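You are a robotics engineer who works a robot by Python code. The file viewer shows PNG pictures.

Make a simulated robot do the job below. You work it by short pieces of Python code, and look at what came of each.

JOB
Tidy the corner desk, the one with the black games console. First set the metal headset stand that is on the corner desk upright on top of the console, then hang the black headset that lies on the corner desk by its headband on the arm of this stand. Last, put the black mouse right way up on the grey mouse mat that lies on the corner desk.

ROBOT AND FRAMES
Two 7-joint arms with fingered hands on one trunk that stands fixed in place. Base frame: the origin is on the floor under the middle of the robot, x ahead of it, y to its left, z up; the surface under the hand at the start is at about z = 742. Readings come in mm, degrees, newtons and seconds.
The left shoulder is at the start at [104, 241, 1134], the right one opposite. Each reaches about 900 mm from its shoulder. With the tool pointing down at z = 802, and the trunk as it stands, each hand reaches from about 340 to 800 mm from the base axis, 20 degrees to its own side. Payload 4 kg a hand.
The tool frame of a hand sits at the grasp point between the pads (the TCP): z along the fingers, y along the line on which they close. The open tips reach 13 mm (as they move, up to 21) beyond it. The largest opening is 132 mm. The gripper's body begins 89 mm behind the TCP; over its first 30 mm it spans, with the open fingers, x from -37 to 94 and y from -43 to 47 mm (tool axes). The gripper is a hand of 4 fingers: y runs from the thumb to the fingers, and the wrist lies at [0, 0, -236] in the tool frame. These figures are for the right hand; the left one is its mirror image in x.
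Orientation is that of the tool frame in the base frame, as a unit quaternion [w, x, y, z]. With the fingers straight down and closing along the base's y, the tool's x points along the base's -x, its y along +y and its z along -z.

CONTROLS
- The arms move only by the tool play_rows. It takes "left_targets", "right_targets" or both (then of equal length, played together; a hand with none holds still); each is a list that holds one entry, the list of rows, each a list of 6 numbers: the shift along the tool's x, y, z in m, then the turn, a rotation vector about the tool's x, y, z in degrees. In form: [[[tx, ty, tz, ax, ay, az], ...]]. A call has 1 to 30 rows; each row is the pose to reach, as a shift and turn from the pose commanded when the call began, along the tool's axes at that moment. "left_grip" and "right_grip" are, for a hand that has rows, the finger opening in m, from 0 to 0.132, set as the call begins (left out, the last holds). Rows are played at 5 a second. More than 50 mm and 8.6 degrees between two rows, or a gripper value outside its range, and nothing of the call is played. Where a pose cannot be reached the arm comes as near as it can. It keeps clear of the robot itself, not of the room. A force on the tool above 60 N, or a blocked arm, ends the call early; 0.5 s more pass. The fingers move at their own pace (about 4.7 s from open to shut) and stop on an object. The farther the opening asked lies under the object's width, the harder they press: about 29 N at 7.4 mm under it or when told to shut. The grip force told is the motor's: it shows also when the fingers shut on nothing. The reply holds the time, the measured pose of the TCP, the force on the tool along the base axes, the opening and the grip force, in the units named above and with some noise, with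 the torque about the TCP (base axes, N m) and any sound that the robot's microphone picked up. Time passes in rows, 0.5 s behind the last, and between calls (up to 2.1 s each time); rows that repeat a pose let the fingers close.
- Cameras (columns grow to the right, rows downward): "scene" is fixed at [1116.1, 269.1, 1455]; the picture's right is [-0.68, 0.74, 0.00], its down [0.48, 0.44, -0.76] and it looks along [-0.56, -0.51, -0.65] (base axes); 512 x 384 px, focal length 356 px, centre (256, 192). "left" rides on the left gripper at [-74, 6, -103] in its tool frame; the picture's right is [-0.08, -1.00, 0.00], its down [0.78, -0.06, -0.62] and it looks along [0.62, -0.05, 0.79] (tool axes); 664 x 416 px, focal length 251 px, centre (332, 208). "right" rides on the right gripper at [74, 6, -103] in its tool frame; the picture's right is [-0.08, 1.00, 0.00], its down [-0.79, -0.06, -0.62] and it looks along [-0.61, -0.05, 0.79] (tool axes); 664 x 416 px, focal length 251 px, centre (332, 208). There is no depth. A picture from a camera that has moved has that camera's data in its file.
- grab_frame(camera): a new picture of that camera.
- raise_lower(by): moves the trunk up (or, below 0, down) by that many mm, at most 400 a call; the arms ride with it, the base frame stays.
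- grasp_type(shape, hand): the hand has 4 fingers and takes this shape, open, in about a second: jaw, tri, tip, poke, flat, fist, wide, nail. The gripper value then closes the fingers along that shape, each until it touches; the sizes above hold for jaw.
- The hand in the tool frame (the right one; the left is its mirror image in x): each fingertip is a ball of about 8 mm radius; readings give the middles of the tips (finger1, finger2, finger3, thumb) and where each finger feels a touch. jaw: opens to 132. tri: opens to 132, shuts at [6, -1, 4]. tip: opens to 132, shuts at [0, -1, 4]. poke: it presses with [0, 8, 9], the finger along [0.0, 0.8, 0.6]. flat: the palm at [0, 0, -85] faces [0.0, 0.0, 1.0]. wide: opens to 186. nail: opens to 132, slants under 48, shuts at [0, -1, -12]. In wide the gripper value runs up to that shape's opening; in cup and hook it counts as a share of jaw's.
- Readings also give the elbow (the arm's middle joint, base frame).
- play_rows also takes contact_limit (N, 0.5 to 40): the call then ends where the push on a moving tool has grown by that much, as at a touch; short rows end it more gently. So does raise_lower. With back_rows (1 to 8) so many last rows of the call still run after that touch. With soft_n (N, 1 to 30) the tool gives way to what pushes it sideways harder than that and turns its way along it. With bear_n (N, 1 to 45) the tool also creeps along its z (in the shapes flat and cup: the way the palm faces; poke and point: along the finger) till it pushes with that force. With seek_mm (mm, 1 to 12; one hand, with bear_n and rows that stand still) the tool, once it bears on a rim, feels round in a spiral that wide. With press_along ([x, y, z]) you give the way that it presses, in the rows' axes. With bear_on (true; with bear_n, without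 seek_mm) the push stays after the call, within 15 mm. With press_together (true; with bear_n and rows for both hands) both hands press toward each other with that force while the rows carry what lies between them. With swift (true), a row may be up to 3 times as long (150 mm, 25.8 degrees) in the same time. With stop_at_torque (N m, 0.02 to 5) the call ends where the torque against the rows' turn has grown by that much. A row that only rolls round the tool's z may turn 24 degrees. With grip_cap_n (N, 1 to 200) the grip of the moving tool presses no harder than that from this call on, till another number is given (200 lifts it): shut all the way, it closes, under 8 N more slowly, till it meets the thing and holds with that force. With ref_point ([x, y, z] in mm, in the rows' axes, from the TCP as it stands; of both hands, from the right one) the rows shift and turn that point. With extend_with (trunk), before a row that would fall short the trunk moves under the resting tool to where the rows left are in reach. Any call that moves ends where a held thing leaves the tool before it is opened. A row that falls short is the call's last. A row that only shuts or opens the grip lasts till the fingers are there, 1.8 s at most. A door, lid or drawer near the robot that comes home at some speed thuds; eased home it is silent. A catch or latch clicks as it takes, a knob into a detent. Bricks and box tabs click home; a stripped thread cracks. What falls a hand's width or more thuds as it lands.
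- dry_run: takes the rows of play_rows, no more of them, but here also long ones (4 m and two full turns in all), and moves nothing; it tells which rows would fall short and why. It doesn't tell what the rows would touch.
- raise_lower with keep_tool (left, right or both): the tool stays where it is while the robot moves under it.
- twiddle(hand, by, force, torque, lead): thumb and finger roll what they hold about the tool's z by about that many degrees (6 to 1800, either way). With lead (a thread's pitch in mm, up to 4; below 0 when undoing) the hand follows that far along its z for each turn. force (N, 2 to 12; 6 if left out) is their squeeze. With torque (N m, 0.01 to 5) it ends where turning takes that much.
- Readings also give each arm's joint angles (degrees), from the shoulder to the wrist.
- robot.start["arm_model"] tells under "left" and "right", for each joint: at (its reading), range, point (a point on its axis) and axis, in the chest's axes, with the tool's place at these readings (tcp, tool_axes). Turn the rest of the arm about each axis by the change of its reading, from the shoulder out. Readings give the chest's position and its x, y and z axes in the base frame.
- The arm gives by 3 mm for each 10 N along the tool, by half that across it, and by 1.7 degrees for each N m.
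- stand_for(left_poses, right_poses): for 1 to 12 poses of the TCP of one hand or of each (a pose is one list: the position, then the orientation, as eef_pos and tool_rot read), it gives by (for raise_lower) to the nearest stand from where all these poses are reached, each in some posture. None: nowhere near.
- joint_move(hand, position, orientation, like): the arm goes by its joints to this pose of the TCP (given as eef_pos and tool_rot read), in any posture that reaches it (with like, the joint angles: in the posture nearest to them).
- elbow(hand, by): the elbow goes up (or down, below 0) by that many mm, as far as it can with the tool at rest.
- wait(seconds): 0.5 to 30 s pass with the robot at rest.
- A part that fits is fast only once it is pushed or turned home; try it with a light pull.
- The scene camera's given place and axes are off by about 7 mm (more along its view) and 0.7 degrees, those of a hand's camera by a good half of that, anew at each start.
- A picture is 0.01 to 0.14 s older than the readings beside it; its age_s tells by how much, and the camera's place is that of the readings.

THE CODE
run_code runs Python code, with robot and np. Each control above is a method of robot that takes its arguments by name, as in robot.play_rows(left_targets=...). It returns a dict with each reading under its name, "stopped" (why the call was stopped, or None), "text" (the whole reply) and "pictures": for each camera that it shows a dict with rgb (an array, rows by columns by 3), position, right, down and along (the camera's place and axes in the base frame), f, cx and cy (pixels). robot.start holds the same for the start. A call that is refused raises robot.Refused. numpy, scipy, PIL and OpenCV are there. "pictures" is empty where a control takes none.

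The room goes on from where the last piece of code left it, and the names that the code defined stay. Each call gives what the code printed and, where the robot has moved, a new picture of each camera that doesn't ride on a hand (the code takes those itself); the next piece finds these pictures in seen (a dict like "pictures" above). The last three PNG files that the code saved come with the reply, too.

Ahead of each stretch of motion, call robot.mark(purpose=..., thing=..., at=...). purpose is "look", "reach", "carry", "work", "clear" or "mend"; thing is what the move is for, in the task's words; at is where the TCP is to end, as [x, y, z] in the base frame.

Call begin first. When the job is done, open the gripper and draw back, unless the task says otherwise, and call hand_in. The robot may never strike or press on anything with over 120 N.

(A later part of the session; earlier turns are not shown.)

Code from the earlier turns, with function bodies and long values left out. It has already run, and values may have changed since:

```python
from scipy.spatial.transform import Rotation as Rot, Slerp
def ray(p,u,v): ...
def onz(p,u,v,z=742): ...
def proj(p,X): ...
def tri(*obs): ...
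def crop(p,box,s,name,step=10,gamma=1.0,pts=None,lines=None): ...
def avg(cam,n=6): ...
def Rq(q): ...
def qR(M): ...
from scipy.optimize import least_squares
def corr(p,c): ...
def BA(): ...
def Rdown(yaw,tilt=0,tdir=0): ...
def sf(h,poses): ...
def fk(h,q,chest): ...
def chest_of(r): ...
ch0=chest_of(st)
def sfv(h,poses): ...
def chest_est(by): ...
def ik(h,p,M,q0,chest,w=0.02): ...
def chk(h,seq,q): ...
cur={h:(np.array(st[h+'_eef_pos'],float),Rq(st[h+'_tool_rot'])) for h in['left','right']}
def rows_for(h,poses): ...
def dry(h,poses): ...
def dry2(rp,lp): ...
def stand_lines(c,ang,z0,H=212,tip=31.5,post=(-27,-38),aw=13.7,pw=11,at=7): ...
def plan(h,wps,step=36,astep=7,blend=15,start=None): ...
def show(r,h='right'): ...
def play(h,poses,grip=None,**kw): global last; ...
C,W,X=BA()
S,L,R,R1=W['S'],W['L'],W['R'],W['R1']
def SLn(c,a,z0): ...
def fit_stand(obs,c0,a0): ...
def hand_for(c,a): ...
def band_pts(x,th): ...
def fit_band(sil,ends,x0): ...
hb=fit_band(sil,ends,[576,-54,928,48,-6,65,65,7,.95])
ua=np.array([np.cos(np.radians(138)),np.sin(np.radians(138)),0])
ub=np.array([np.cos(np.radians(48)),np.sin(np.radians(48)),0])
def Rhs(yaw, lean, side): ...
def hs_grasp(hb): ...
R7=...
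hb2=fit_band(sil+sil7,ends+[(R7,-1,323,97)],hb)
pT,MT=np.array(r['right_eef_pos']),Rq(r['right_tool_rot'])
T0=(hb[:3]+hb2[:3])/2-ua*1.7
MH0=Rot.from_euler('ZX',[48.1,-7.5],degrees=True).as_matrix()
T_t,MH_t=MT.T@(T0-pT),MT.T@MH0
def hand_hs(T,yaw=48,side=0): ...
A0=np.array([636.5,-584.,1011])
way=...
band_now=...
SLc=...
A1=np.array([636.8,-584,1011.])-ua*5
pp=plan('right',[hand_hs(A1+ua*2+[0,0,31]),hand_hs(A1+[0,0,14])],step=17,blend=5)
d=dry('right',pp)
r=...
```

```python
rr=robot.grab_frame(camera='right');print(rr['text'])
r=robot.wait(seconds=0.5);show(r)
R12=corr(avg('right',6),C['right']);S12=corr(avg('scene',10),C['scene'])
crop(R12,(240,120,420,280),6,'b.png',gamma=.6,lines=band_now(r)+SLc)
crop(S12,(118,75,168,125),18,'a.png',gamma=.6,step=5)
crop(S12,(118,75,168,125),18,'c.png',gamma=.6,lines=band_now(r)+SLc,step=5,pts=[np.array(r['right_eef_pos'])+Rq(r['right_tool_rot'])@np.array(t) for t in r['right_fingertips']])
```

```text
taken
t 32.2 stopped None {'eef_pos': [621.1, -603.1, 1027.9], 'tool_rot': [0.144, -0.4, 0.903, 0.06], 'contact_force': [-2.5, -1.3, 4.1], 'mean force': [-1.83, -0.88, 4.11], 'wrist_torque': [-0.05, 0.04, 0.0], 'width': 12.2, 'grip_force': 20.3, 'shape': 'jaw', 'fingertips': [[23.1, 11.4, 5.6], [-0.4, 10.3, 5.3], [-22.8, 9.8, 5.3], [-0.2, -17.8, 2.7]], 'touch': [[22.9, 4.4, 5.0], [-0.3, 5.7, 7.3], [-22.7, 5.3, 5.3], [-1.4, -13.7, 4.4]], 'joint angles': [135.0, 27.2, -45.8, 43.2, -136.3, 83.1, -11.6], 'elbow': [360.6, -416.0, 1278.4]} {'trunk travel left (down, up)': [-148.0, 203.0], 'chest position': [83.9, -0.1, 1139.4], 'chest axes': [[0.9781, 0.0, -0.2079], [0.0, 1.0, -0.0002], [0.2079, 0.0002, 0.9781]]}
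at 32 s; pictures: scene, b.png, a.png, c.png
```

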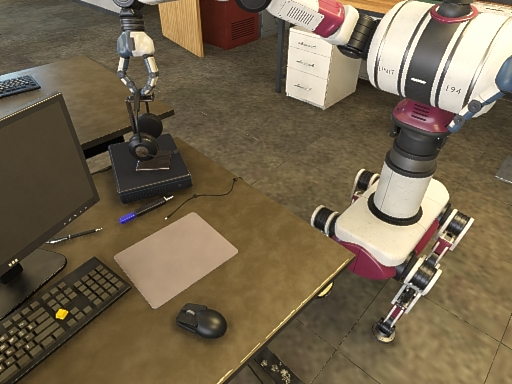

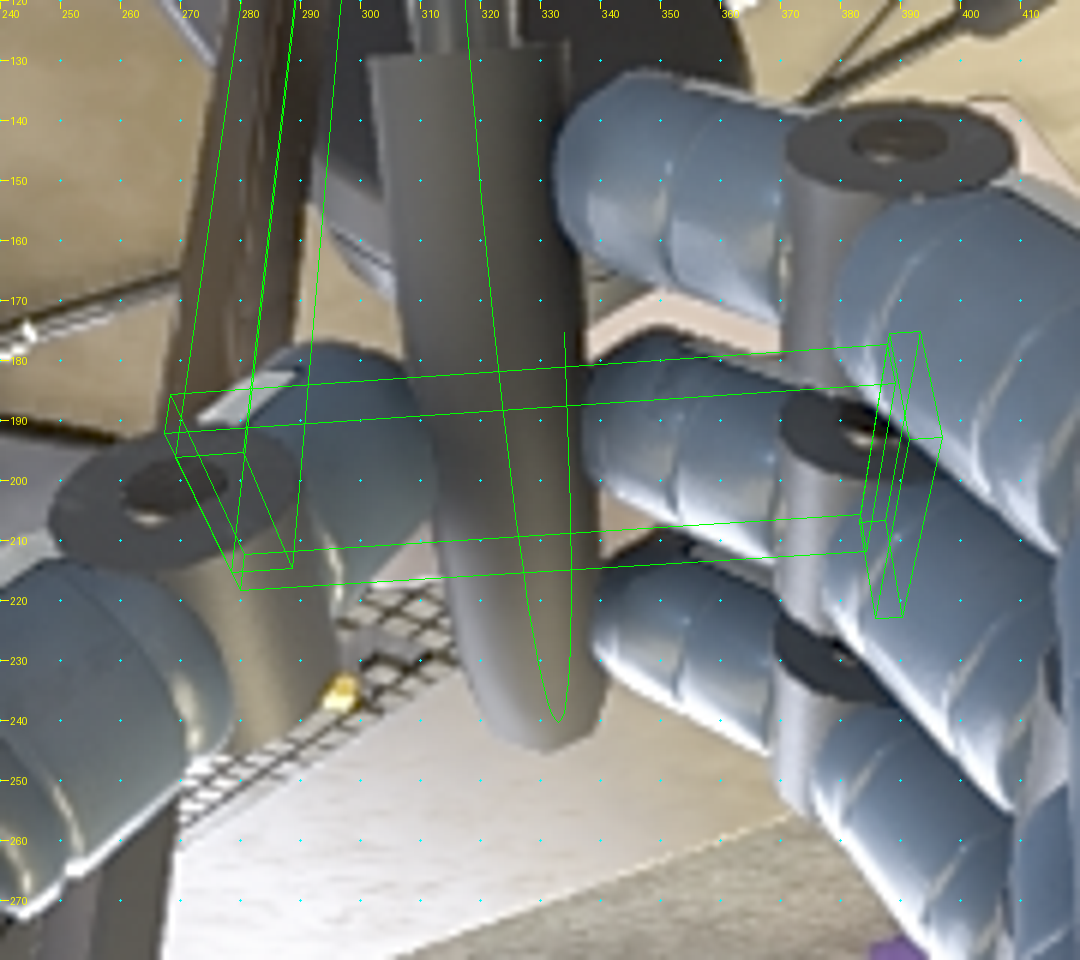

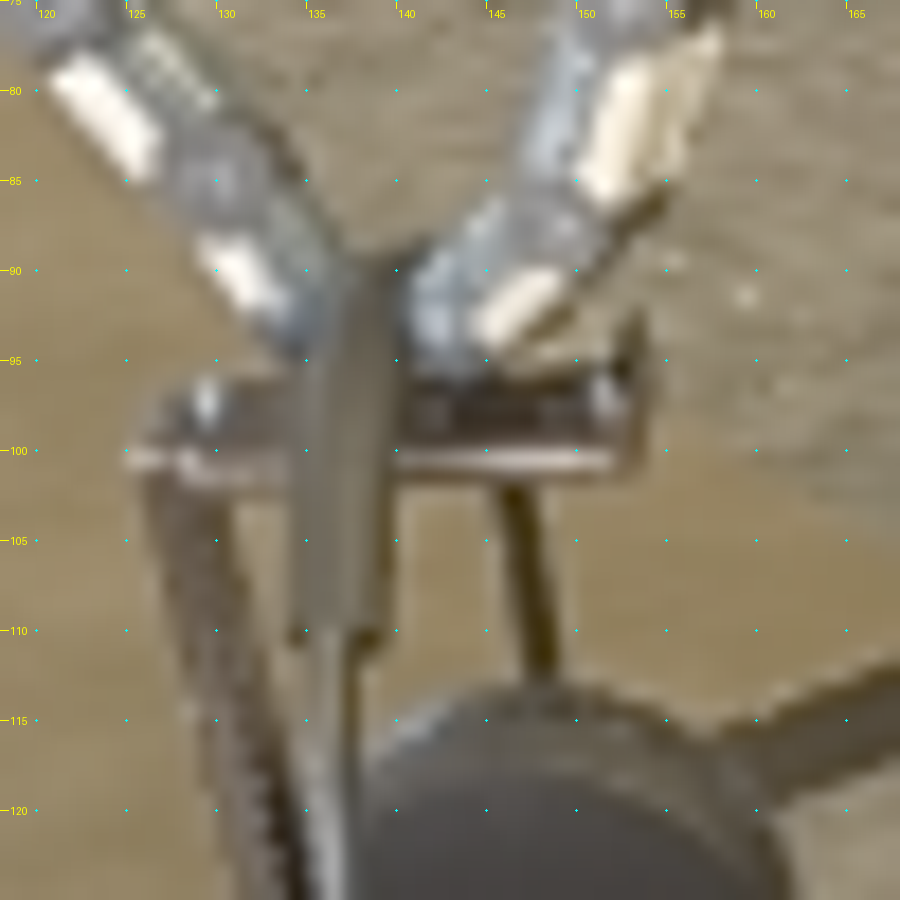

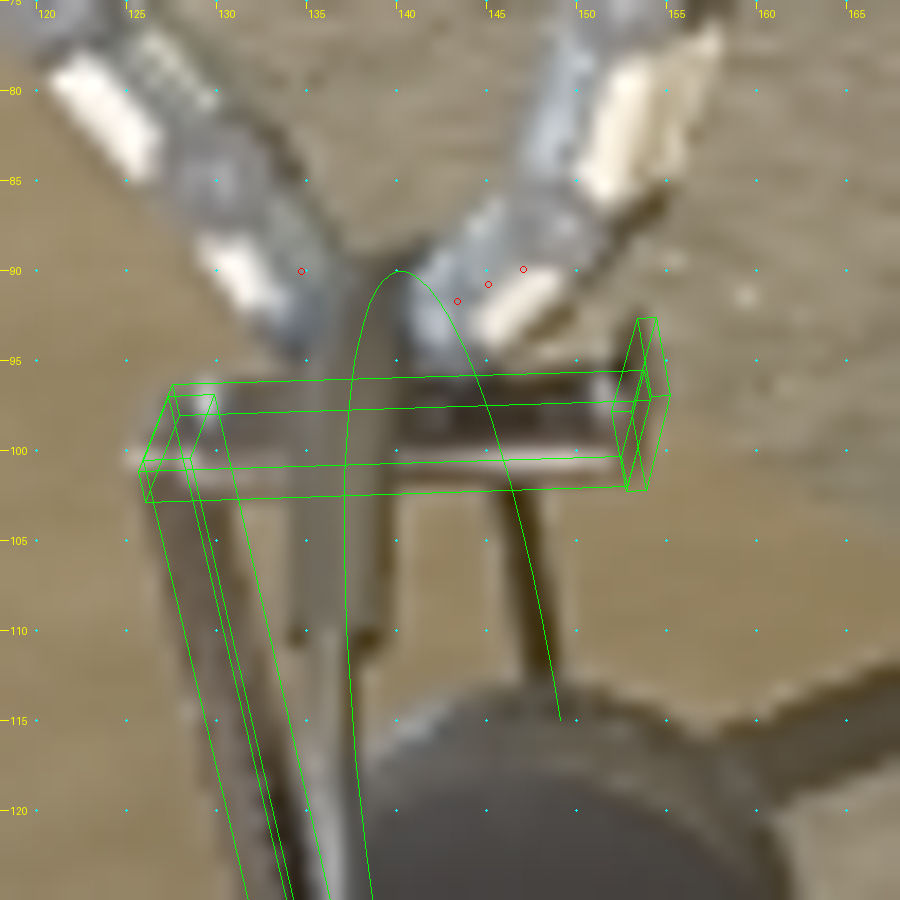

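```python
p0,M0=cur['right']
robot.mark(purpose='clear',thing='black headset',at=(p0+[-8,-8,40]).round(0).tolist())
p1=p0+[0,0,5]-ub*1.0
r=play('right',[(p0+(p1-p0)*k,M0) for k in(.6,.9,1,1)],grip=27)
R13=corr(avg('right',4),C['right']);S13=corr(avg('scene',8),C['scene'])
crop(R13,(170,0,480,300),3.6,'b.png',gamma=.6)
crop(S13,(100,55,220,210),7.5,'a.png',gamma=.6)
```

```text
t 33.3 stopped None {'eef_pos': [619.2, -603.0, 1028.6], 'tool_rot': [0.144, -0.4, 0.903, 0.061], 'contact_force': [-0.1, 0.4, -0.7], 'wrist_torque': [-0.03, 0.03, -0.04], 'width': 27.7, 'grip_force': 0.2, 'shape': 'jaw', 'fingertips': [[22.5, 21.7, 5.0], [0.0, 21.2, 5.9], [-23.0, 21.7, 5.4], [-0.6, -24.2, 3.3]], 'joint angles': [135.4, 27.1, -46.0, 43.4, -136.4, 83.3, -11.7], 'elbow': [360.5, -417.4, 1279.3]} {"right joints allow a turn about the tool's z of": [190.0, -170.0], 'trunk travel left (down, up)': [-148.0, 203.0], 'chest position': [83.3, -0.4, 1138.6], 'chest axes': [[0.978, 0.0, -0.2087], [0.0, 1.0, 0.0], [0.2087, 0.0, 0.978]]}
at 34 s; pictures: scene, b.png, a.png
```

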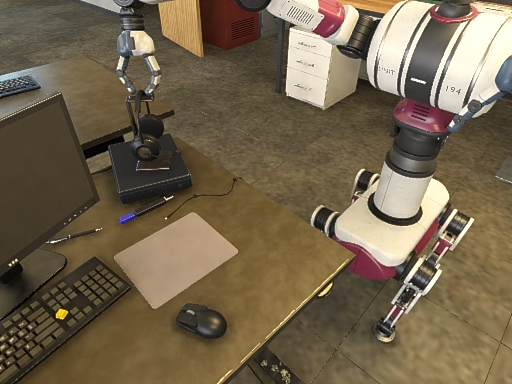

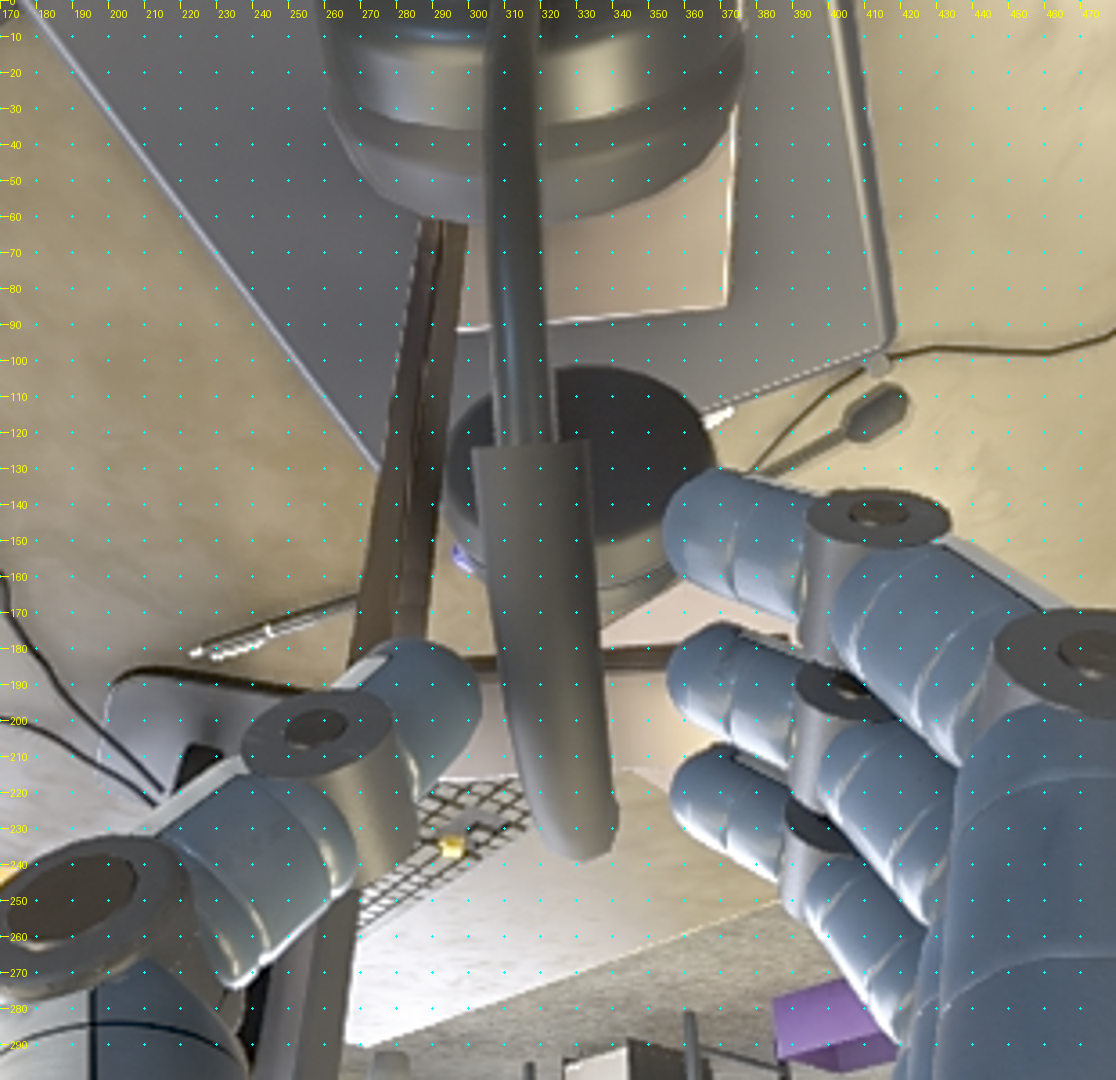

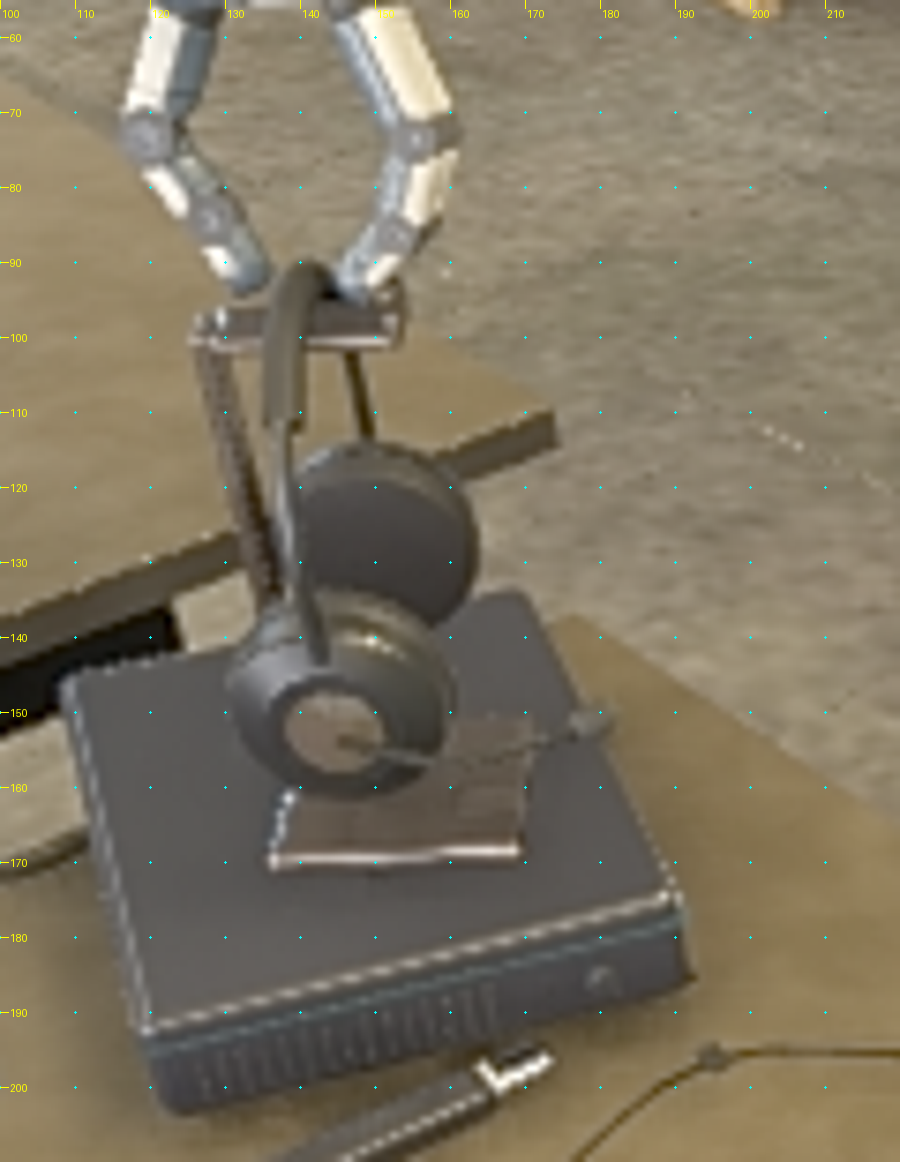

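```python
crop(R7,(170,138,255,198),13,'b.png',gamma=.6,step=5)
crop(S13,(165,295,235,345),15,'a.png',gamma=.6,step=5)
crop(R1,(378,248,440,290),16,'c.png',gamma=.6,step=5)
```

```text
at 34 s; pictures: b.png, a.png, c.png
```

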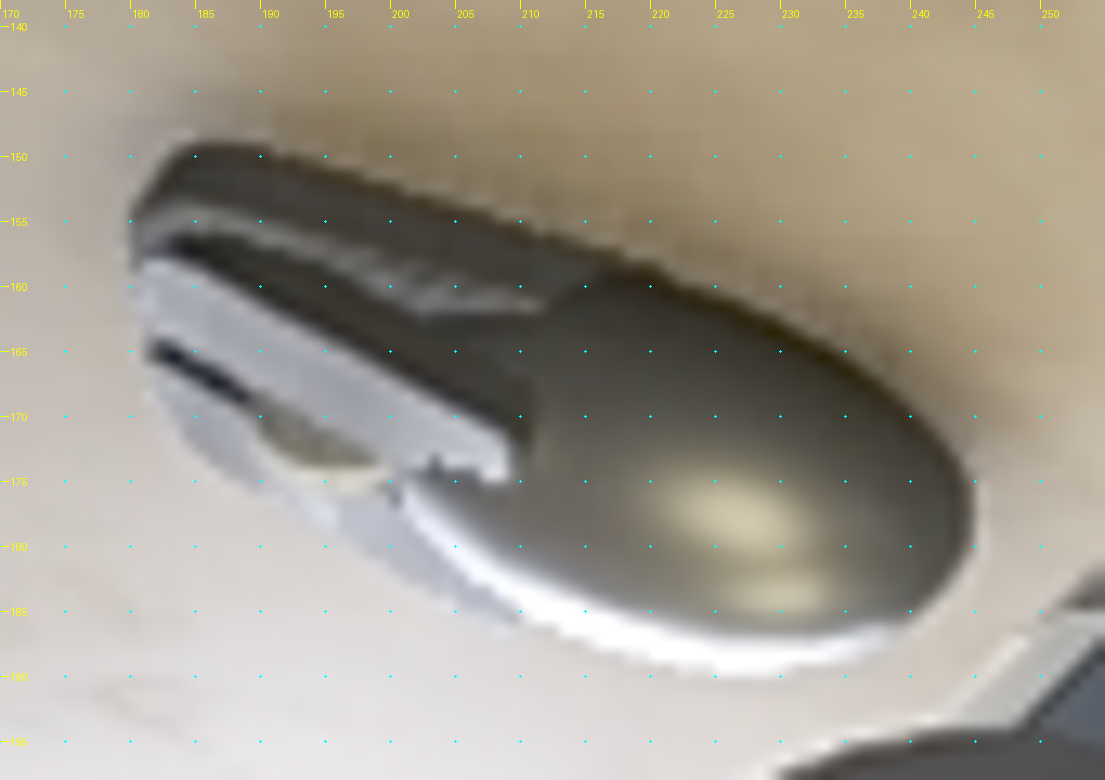

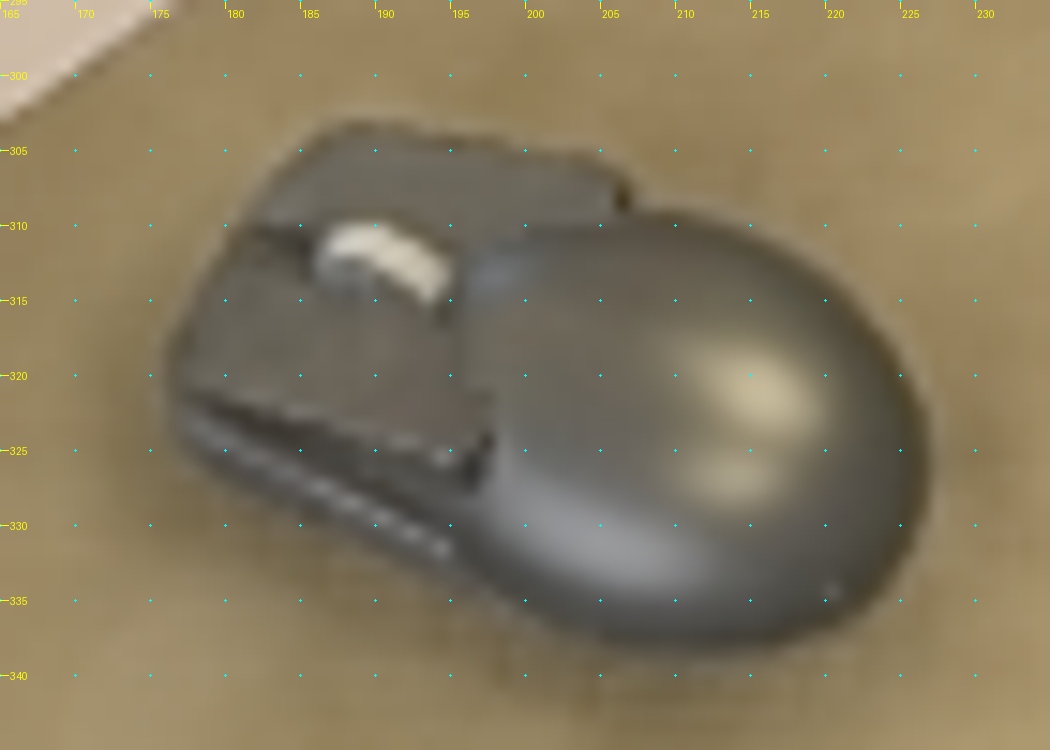

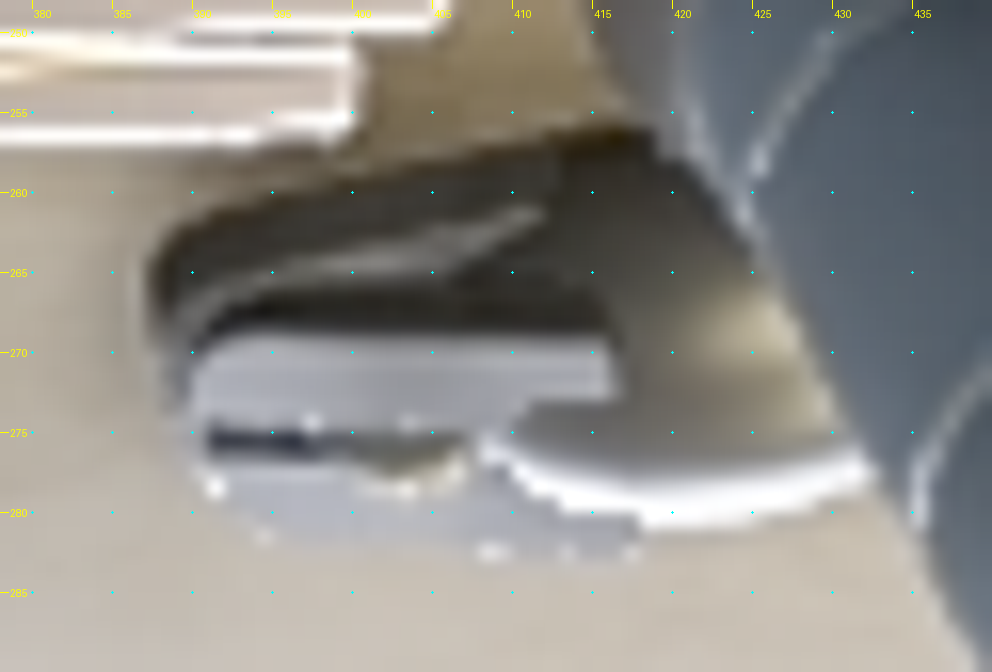

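```python
print('btn rear R',tri((S,206,306),(R7,209.3,172),(R1,416,269)))
print('btn rear L',tri((S,196,326),(R7,209.5,186),(R1,418,283)))
print('gap front',tri((S,181.5,310.3),(R7,181.3,164.3),(R1,390.5,275.5)))
print('wheel',tri((S,190.7,311.5),(R7,194.5,175),(R1,403,278.3)))
print('btn front R',tri((S,188,303),(R7,182,157.7),(R1,391.5,269.5)))
print('base edge R',onz(R7,187,149,742),onz(R7,215,157.5,742),onz(R1,392,261,742),onz(R1,412,256.5,742))
ms=[(S,u,v) for u,v in[(210,309),(217,311),(223,316),(227,325),(224,334),(218,337.6),(210,338.6),(203,337),(198,334.7)]]
ms+=[(R7,u,v) for u,v in[(228,162),(235,165.2),(242,171),(245,178),(242,184),(235,188.5),(226,190),(218,188.6),(212,186.3)]]+[(R1,422,281),(R1,430,279)]
def fe(x):
    M=Rot.from_euler('Z',x[3],degrees=True).as_matrix();o=[]
    for p,u,v in ms:
        c,d=ray(p,u,v);c=(c-x[:3])@M/x[4:];d=d@M/x[4:];d/=np.linalg.norm(d);o.append((np.linalg.norm(np.cross(c,d))-1)*30)
    return np.r_[o,(x[3]-112)*.1]
s=least_squares(fe,[878,-62,758,112,40,31,19]);me=s.x;print(me,s.fun.round(1))
```

```text
btn rear R (array([861.4, -90.8, 773.6]), [1.2, 1.3, 1.7])
btn rear L (array([906.4, -73.3, 772.7]), [0.4, 3.1, 3.0])
gap front (array([ 900.7, -130.8,  760.9]), [1.2, 1.4, 2.1])
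wheel (array([ 893.1, -106.9,  772.8]), [0.9, 1.4, 2.2])
btn front R (array([ 879.7, -134.3,  761.5]), [1.3, 1.8, 1.8])
base edge R [ 876.25 -136.01  742.  ] [857.92 -93.74 742.  ] [ 877.74 -129.4   742.  ] [860.22 -89.51 742.  ]
[878.94 -67.52 753.69 114.94  40.1   29.65  25.9 ] [-0.   0.5 -0.2  0.3  1.2  0.8  0.2 -0.5 -0.2 -0.9 -0.4  0.4  0.5 -1.5
 -1.9 -1.1 -1.3 -1.2  2.3  2.3  0.3]
at 34 s; pictures: none, as the robot has not moved
```

```python
p0,M0=cur['right']
clr=[(p0-M0[:,2]*30-ua*2,M0),(p0+[-14,18,50],M0)]
Mm=Rdown(201,10,21)
toward=[((650,-430,1060),Rdown(160,12,35)),((770,-125,985),Mm)]
dry('right',clr+toward)
q=chk('right',[('a',)+toward[0]+(ch0,),('b',)+toward[1]+(ch0,)]+[(str(b),(770,-125,985+b),Mm,chest_est(b)) for b in(-50,-100,-148)]+[('m',(882,-75,800),Mm,chest_est(-148)),('m',(882,-75,760),Mm,chest_est(-148)),('mat',(800,-270,763),Mm,chest_est(-148))],r['right_joint angles'])
q=chk('left',[(str(b),(445,230,1136+b),cur['left'][1],chest_est(b)) for b in(-50,-100,-148)],r['left_joint angles'])
```

```text
every row is in reach
right fingertips at the last pose, as now bent (base frame): [[760.0, -153.0, 977.0], [752.0, -131.0, 977.0], [744.0, -110.0, 977.0], [793.0, -116.0, 986.0]]
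a [ 147.    1.  -40.   71. -140.   70.  -24.] err 0.0 margin 23 elbow [ 364. -268. 1359.]
b [ 128.  -16.  -20.   40. -151.   70.  -22.] err 0.0 margin 7 elbow [ 416. -154. 1252.]
-50 [ 144.  -18.  -13.   59. -153.   61.  -25.] err 0.0 margin 5 elbow [ 424. -142. 1250.]
-100 [ 158.  -18.   -9.   72. -154.   55.  -26.] err 0.0 margin 5 elbow [ 435. -137. 1233.]
-148 [ 170.  -19.   -5.   83. -154.   50.  -28.] err 0.0 margin 0 elbow [ 445. -134. 1208.]
m [ 140.  -19.  -19.   34. -152.   69.  -16.] err 0.0 margin 4 elbow [ 531. -137. 1066.]
m [ 137.  -20.  -19.   36. -152.   65.  -16.] err 0.0 margin 3 elbow [ 534. -134. 1050.]
mat [ 157.   -7.  -17.   79. -148.   46.  -46.] err 0.0 margin 13 elbow [ 502. -206. 1163.]
-50 [156.  54.  79. 119. 128. 101. -24.] err 0.0 margin 14 elbow [ 298.  501. 1244.]
-100 [157.  57.  89. 125. 131. 104. -17.] err 0.0 margin 11 elbow [ 333.  512. 1174.]
-148 [159.  58.  99. 129. 135. 107. -10.] err 0.0 margin 8 elbow [ 371.  518. 1110.]
at 34 s; pictures: scene
```

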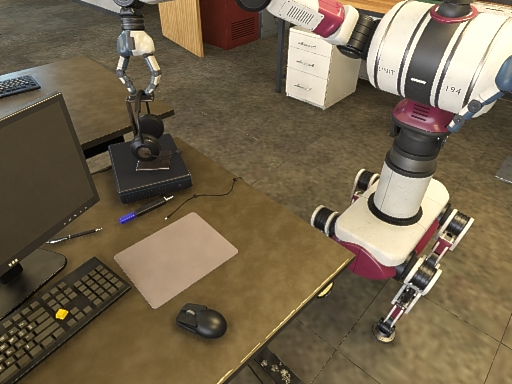

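```python
r=play('right',plan('right',clr[:1],step=20))
robot.mark(purpose='reach',thing='black mouse',at=[882,-75,760])
toward=[clr[1],((650,-430,1068),Rdown(160,12,35)),((775,-150,1000),Mm)]
pp=plan('right',toward,step=38,blend=10);print(len(pp),[p.round(0).tolist() for p,M in pp[:4]])
d=dry('right',pp)
if d['text'].startswith('every') and not r['stopped']:
    r=play('right',pp,grip=92)
    S14=corr(avg('scene',8),C['scene']);crop(S14,(100,55,220,210),7.5,'a.png',gamma=.6)
```

```text
t 35.2 stopped None {'eef_pos': [616.7, -612.3, 1057.1], 'tool_rot': [0.144, -0.4, 0.903, 0.061], 'contact_force': [0.0, -0.5, 0.2], 'wrist_torque': [0.01, -0.01, 0.02], 'width': 27.6, 'grip_force': 0.0, 'shape': 'jaw', 'fingertips': [[23.1, 21.3, 5.3], [0.0, 21.2, 5.9], [-23.0, 21.7, 5.4], [-0.6, -24.2, 3.3]], 'joint angles': [136.0, 28.8, -47.3, 37.7, -136.8, 88.1, -9.7], 'elbow': [355.6, -425.6, 1278.5]} {"right joints allow a turn about the tool's z of": [180.0, -170.0], 'trunk travel left (down, up)': [-148.0, 203.0], 'chest position': [83.3, -0.5, 1138.6], 'chest axes': [[0.978, 0.0, -0.2086], [0.0, 1.0, 0.0001], [0.2086, -0.0001, 0.978]]}
16 [[612.0, -604.0, 1064.0], [608.0, -584.0, 1076.0], [617.0, -548.0, 1076.0], [627.0, -512.0, 1073.0]]
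every row is in reach
right fingertips at the last pose, as now bent (base frame): [[765.0, -178.0, 992.0], [757.0, -156.0, 992.0], [749.0, -135.0, 992.0], [798.0, -141.0, 1001.0]]
t 38.9 stopped None {'eef_pos': [776.4, -149.5, 999.5], 'tool_rot': [-0.074, 0.821, -0.565, 0.048], 'contact_force': [-0.2, 0.1, 0.2], 'wrist_torque': [0.01, -0.02, -0.01], 'width': 90.6, 'grip_force': 0.1, 'shape': 'jaw', 'fingertips': [[22.6, 54.0, 5.5], [0.6, 54.7, 4.7], [-22.9, 53.8, 4.6], [-0.5, -54.9, 4.0]], 'joint angles': [126.7, -16.2, -30.1, 37.2, -141.3, 73.8, -26.0], 'elbow': [416.8, -160.7, 1244.9]} {"right joints allow a turn about the tool's z of": [30.0, -150.0], 'trunk travel left (down, up)': [-148.0, 203.0], 'chest position': [85.3, 0.2, 1136.4], 'chest axes': [[0.9774, 0.0, -0.2114], [0.0, 1.0, 0.0], [0.2114, 0.0, 0.9774]]}
at 39 s; pictures: scene, a.png
```

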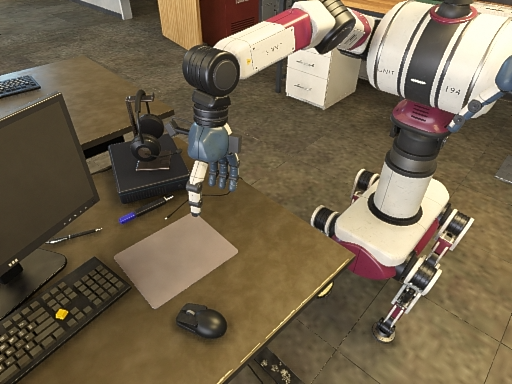

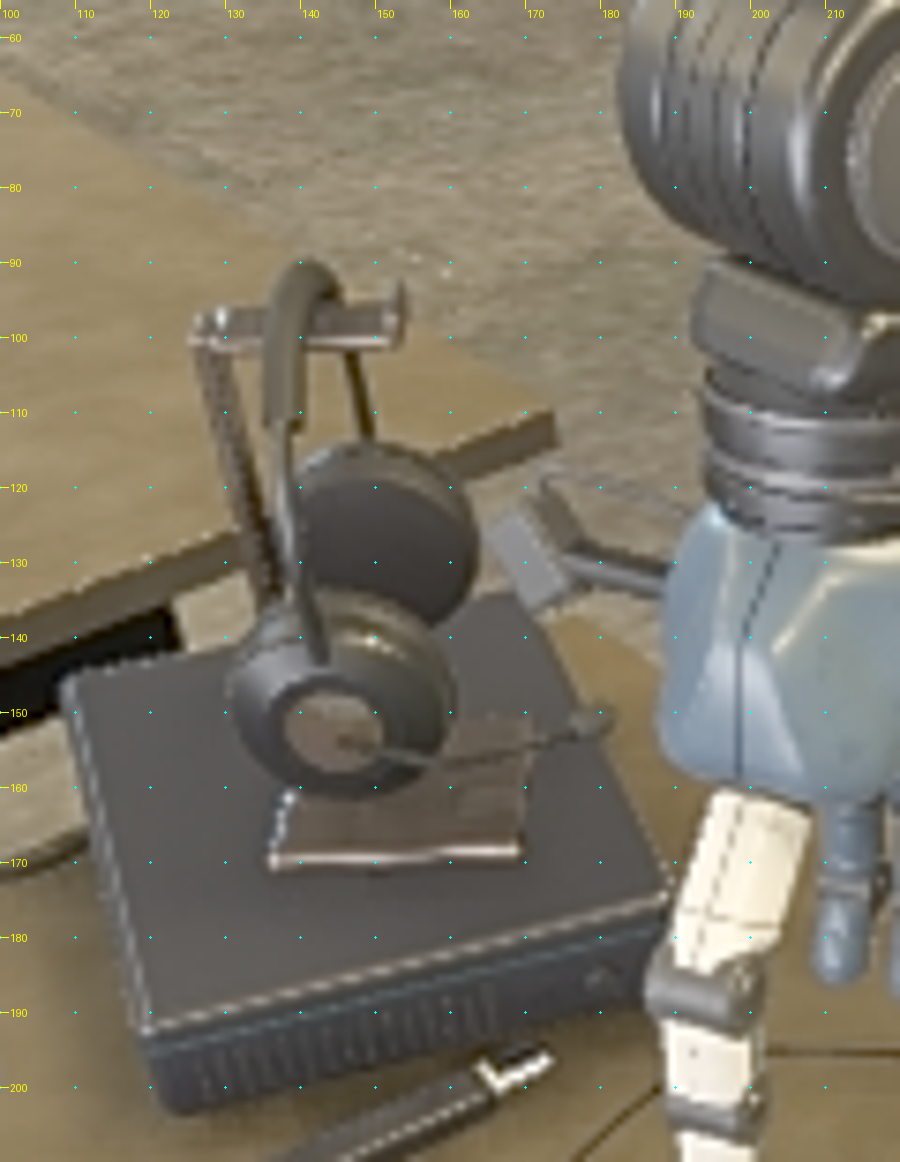

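```python
r=robot.raise_lower(by=-147);show(r);show(r,'left')
for h in['left','right']: cur[h]=(np.array(r[h+'_eef_pos'],float),Rq(r[h+'_tool_rot']))
ch1=chest_of(r);sh=fk('right',r['right_joint angles'],ch1)[2][1];print('shoulder',sh)
for t in(0,5,8,10,12,15,20):
    M=Rdown(201,t,21);g=np.array([882,-75,760.]);print(t,np.linalg.norm(g-236*M[:,2]-sh).round(0),np.linalg.norm(g-286*M[:,2]-sh).round(0));dry('right',[(g-50*M[:,2],M),(g,M)])
```

```text
t 41.5 stopped None {'eef_pos': [779.8, -149.5, 780.4], 'tool_rot': [-0.037, 0.823, -0.566, -0.003], 'contact_force': [0.0, 0.3, 0.2], 'wrist_torque': [-0.01, 0.03, 0.0], 'width': 90.6, 'grip_force': 0.0, 'shape': 'jaw', 'fingertips': [[22.6, 54.0, 5.5], [0.6, 54.7, 4.7], [-22.9, 53.8, 4.6], [-0.5, -54.9, 4.0]], 'joint angles': [167.1, -15.3, -8.7, 72.2, -156.0, 56.0, -27.4], 'elbow': [486.2, -152.3, 1161.1]} {'trunk travel left (down, up)': [-1.0, 350.0], 'chest position': [193.0, -0.4, 991.4], 'chest axes': [[0.7794, -0.0001, -0.6265], [0.0, 1.0, -0.0001], [0.6265, 0.0001, 0.7794]]}
t 41.5 stopped None {'eef_pos': [442.1, 230.2, 989.4], 'tool_rot': [0.002, -0.002, 1.0, -0.001], 'contact_force': [0.3, 0.0, -1.1], 'wrist_torque': [0.01, 0.02, -0.01], 'width': 131.8, 'grip_force': 0.1, 'shape': 'jaw', 'fingertips': [[-23.1, 74.0, 5.3], [0.5, 73.9, 4.9], [23.6, 73.9, 4.5], [0.2, -76.1, 3.9]], 'joint angles': [170.0, 58.4, 96.4, 128.8, 134.1, 106.3, -11.4], 'elbow': [360.5, 519.3, 1116.1]} {'trunk travel left (down, up)': [-1.0, 350.0], 'chest position': [193.0, -0.4, 991.4], 'chest axes': [[0.7794, -0.0001, -0.6265], [0.0, 1.0, -0.0001], [0.6265, 0.0001, 0.7794]]}
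shoulder [ 208.59 -241.6   978.89]
0 694.0 697.0
right hand would fall short: row 1, 2 (row 1: the arm is stretched; short by 32.0 mm and 1.0 degrees; no clear posture reaches the last pose from here; it does with the tool turned by [11.0, -28.0, 0.0] degrees about the base axes; with extend_with the robot looks for a place from which the rows are in reach)
right fingertips at the last pose, as now bent (base frame): [[841.0, -116.0, 754.0], [833.0, -94.0, 754.0], [824.0, -73.0, 754.0], [934.0, -56.0, 754.0]]
5 674.0 672.0
right hand would fall short: row 1, 2 (row 1: the arm is stretched; short by 10.0 mm and 0.0 degrees; no clear posture reaches the last pose from here; it does with the tool turned by [5.0, -14.0, 0.0] degrees about the base axes; with extend_with the robot looks for a place from which the rows are in reach)
right fingertips at the last pose, as now bent (base frame): [[841.0, -116.0, 749.0], [833.0, -94.0, 749.0], [825.0, -73.0, 749.0], [935.0, -56.0, 759.0]]
8 661.0 657.0
every row is in reach
right fingertips at the last pose, as now bent (base frame): [[842.0, -116.0, 746.0], [834.0, -94.0, 746.0], [826.0, -73.0, 746.0], [934.0, -56.0, 762.0]]
10 653.0 648.0
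right hand would fall short: row 2 (row 2: the arm would meet the robot's body; short by 47.0 mm and 0.0 degrees; another posture of the arm reaches the last pose; with extend_with the robot looks for a place from which the rows are in reach)
right fingertips at the last pose, as now bent (base frame): [[842.0, -115.0, 744.0], [834.0, -94.0, 744.0], [826.0, -72.0, 744.0], [934.0, -56.0, 764.0]]
12 645.0 638.0
right hand would fall short: row 1, 2 (row 1: the arm would meet the robot's body; short by 4.0 mm and 0.0 degrees; another posture of the arm reaches the last pose; with extend_with the robot looks for a place from which the rows are in reach)
right fingertips at the last pose, as now bent (base frame): [[843.0, -115.0, 742.0], [835.0, -94.0, 742.0], [826.0, -72.0, 742.0], [934.0, -56.0, 766.0]]
15 633.0 623.0
right hand would fall short: row 2 (row 2: the arm would meet the robot's body; short by 21.0 mm and 0.0 degrees; another posture of the arm reaches the last pose; with extend_with the robot looks for a place from which the rows are in reach)
right fingertips at the last pose, as now bent (base frame): [[844.0, -115.0, 740.0], [835.0, -93.0, 740.0], [827.0, -72.0, 740.0], [934.0, -56.0, 769.0]]
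20 614.0 599.0
every row is in reach
right fingertips at the last pose, as now bent (base frame): [[845.0, -114.0, 735.0], [837.0, -93.0, 735.0], [829.0, -71.0, 735.0], [933.0, -56.0, 774.0]]
at 41 s; pictures: scene
```

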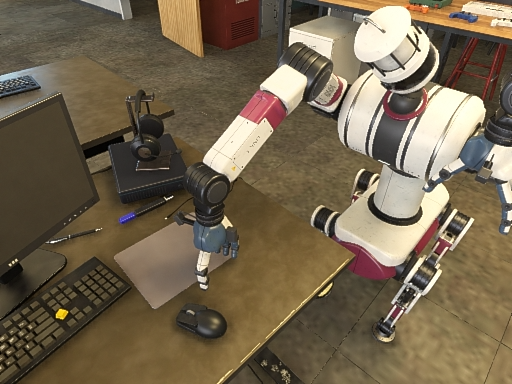

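```python
def Rm_(t,s,yaw=201): # t: lean along the closing line, s: lean toward the mouse's rear
    a=np.radians(yaw-90);return Rot.from_rotvec(np.radians(s)*np.array([np.sin(a),-np.cos(a),0])).as_matrix()@Rdown(yaw,t,yaw-180)
def dq(poses):
    t=robot.dry_run(right_targets=rows_for('right',poses))['text'].split('\n')[0];return t.split('; another')[0].split('; no clear')[0]
p0,M0=cur['right']
for t in(8,9,10,12):
  for s_ in(0,4,8,12):
    M=Rm_(t,s_);g=np.array([882,-75,761.])
    pp=plan('right',[((800,-132,812),M),(g-48*M[:,2],M)],step=28,blend=10);n=len(pp)
    pp+=plan('right',[(g,M)],step=20,start=pp[-1]);n2=len(pp)
    pp+=plan('right',[(g+[-8,-8,30],M),((805,-262,790),M),((803,-270,764),M)],step=36,start=pp[-1])
    print(t,s_,n,n2,len(pp),np.linalg.norm(g-236*M[:,2]-sh).round(0),dq(pp))
```

```text
8 0 8 13 23 661.0 every row is in reach
8 4 8 13 23 664.0 every row is in reach
8 8 8 13 23 666.0 right hand would fall short: row 11, 12, 13 (row 11: the arm is stretched; short by 16.0 mm and 0.0 degrees
8 12 8 13 23 669.0 right hand would fall short: row 8, 9, 10, 11, 12, 13, 14 (row 8: the arm is stretched; short by 6.0 mm and 0.0 degrees
9 0 8 13 23 657.0 every row is in reach
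9 4 8 13 23 660.0 every row is in reach
9 8 8 13 23 662.0 every row is in reach
9 12 8 13 23 665.0 right hand would fall short: row 11, 12, 13 (row 11: the arm is stretched; short by 8.0 mm and 0.0 degrees
10 0 8 13 23 653.0 right hand would fall short: row 3 (row 3: the arm would meet the robot's body; short by 11.0 mm and 1.0 degrees
10 4 8 13 23 656.0 every row is in reach
10 8 8 13 23 658.0 every row is in reach
10 12 8 13 23 661.0 every row is in reach
12 0 8 13 23 645.0 right hand would fall short: row 2, 3, 9, 10, 11, 12, 13, 14 (row 2: the arm would meet the robot's body; short by 5.0 mm and 1.0 degrees
12 4 8 13 23 648.0 right hand would fall short: row 3 (row 3: the arm would meet the robot's body; short by 11.0 mm and 2.0 degrees
12 8 8 13 23 650.0 every row is in reach
12 12 8 13 23 653.0 every row is in reach
at 41 s; pictures: scene
```

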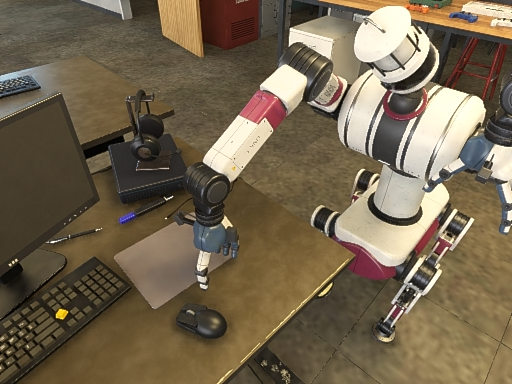

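```python
R15=corr(avg('right',4),C['right'])
Mm=Rm_(9,3);gm=np.array([882,-75,763.])
pp=plan('right',[((794,-138,810),Mm),(gm-46*Mm[:,2],Mm)],step=28,blend=8);print([p.round(0).tolist() for p,M in pp])
t=dq(pp);print(t)
if t.startswith('every'):
    r=play('right',pp,grip=80)
    R16=corr(avg('right',4),C['right']);S16=corr(avg('scene',6),C['scene'])
    crop(R16,(200,20,470,260),4.5,'b.png',gamma=.6)
    crop(S16,(150,230,260,350),8,'a.png',gamma=.6,pts=[np.array(r['right_eef_pos'])+Rq(r['right_tool_rot'])@np.array(t) for t in r['right_fingertips']])
    crop(R15,(0,0,664,416),2,'c.png',gamma=.7,step=50)
```

```text
[[783.0, -147.0, 786.0], [790.0, -141.0, 801.0], [806.0, -130.0, 810.0], [826.0, -115.0, 809.0], [846.0, -101.0, 809.0], [863.0, -89.0, 809.0], [873.0, -82.0, 808.0], [876.0, -80.0, 808.0]]
every row is in reach
t 43.3 stopped None {'eef_pos': [875.4, -80.3, 808.3], 'tool_rot': [-0.078, 0.82, -0.567, 0.026], 'contact_force': [-0.6, -0.6, -0.1], 'wrist_torque': [-0.01, 0.0, 0.01], 'width': 79.2, 'grip_force': 0.1, 'shape': 'jaw', 'fingertips': [[23.6, 48.1, 4.7], [-0.8, 47.2, 5.2], [-23.3, 47.8, 5.3], [-0.4, -50.0, 4.5]], 'joint angles': [148.2, -16.0, -14.3, 28.8, -156.1, 73.3, -14.4], 'elbow': [530.4, -153.5, 1060.6]} {"right joints allow a turn about the tool's z of": [10.0, -160.0], 'trunk travel left (down, up)': [-1.0, 350.0], 'chest position': [193.5, -0.5, 991.1], 'chest axes': [[0.7787, 0.0, -0.6274], [0.0, 1.0, 0.0], [0.6274, 0.0, 0.7787]]}
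at 43 s; pictures: scene, b.png, a.png, c.png
```

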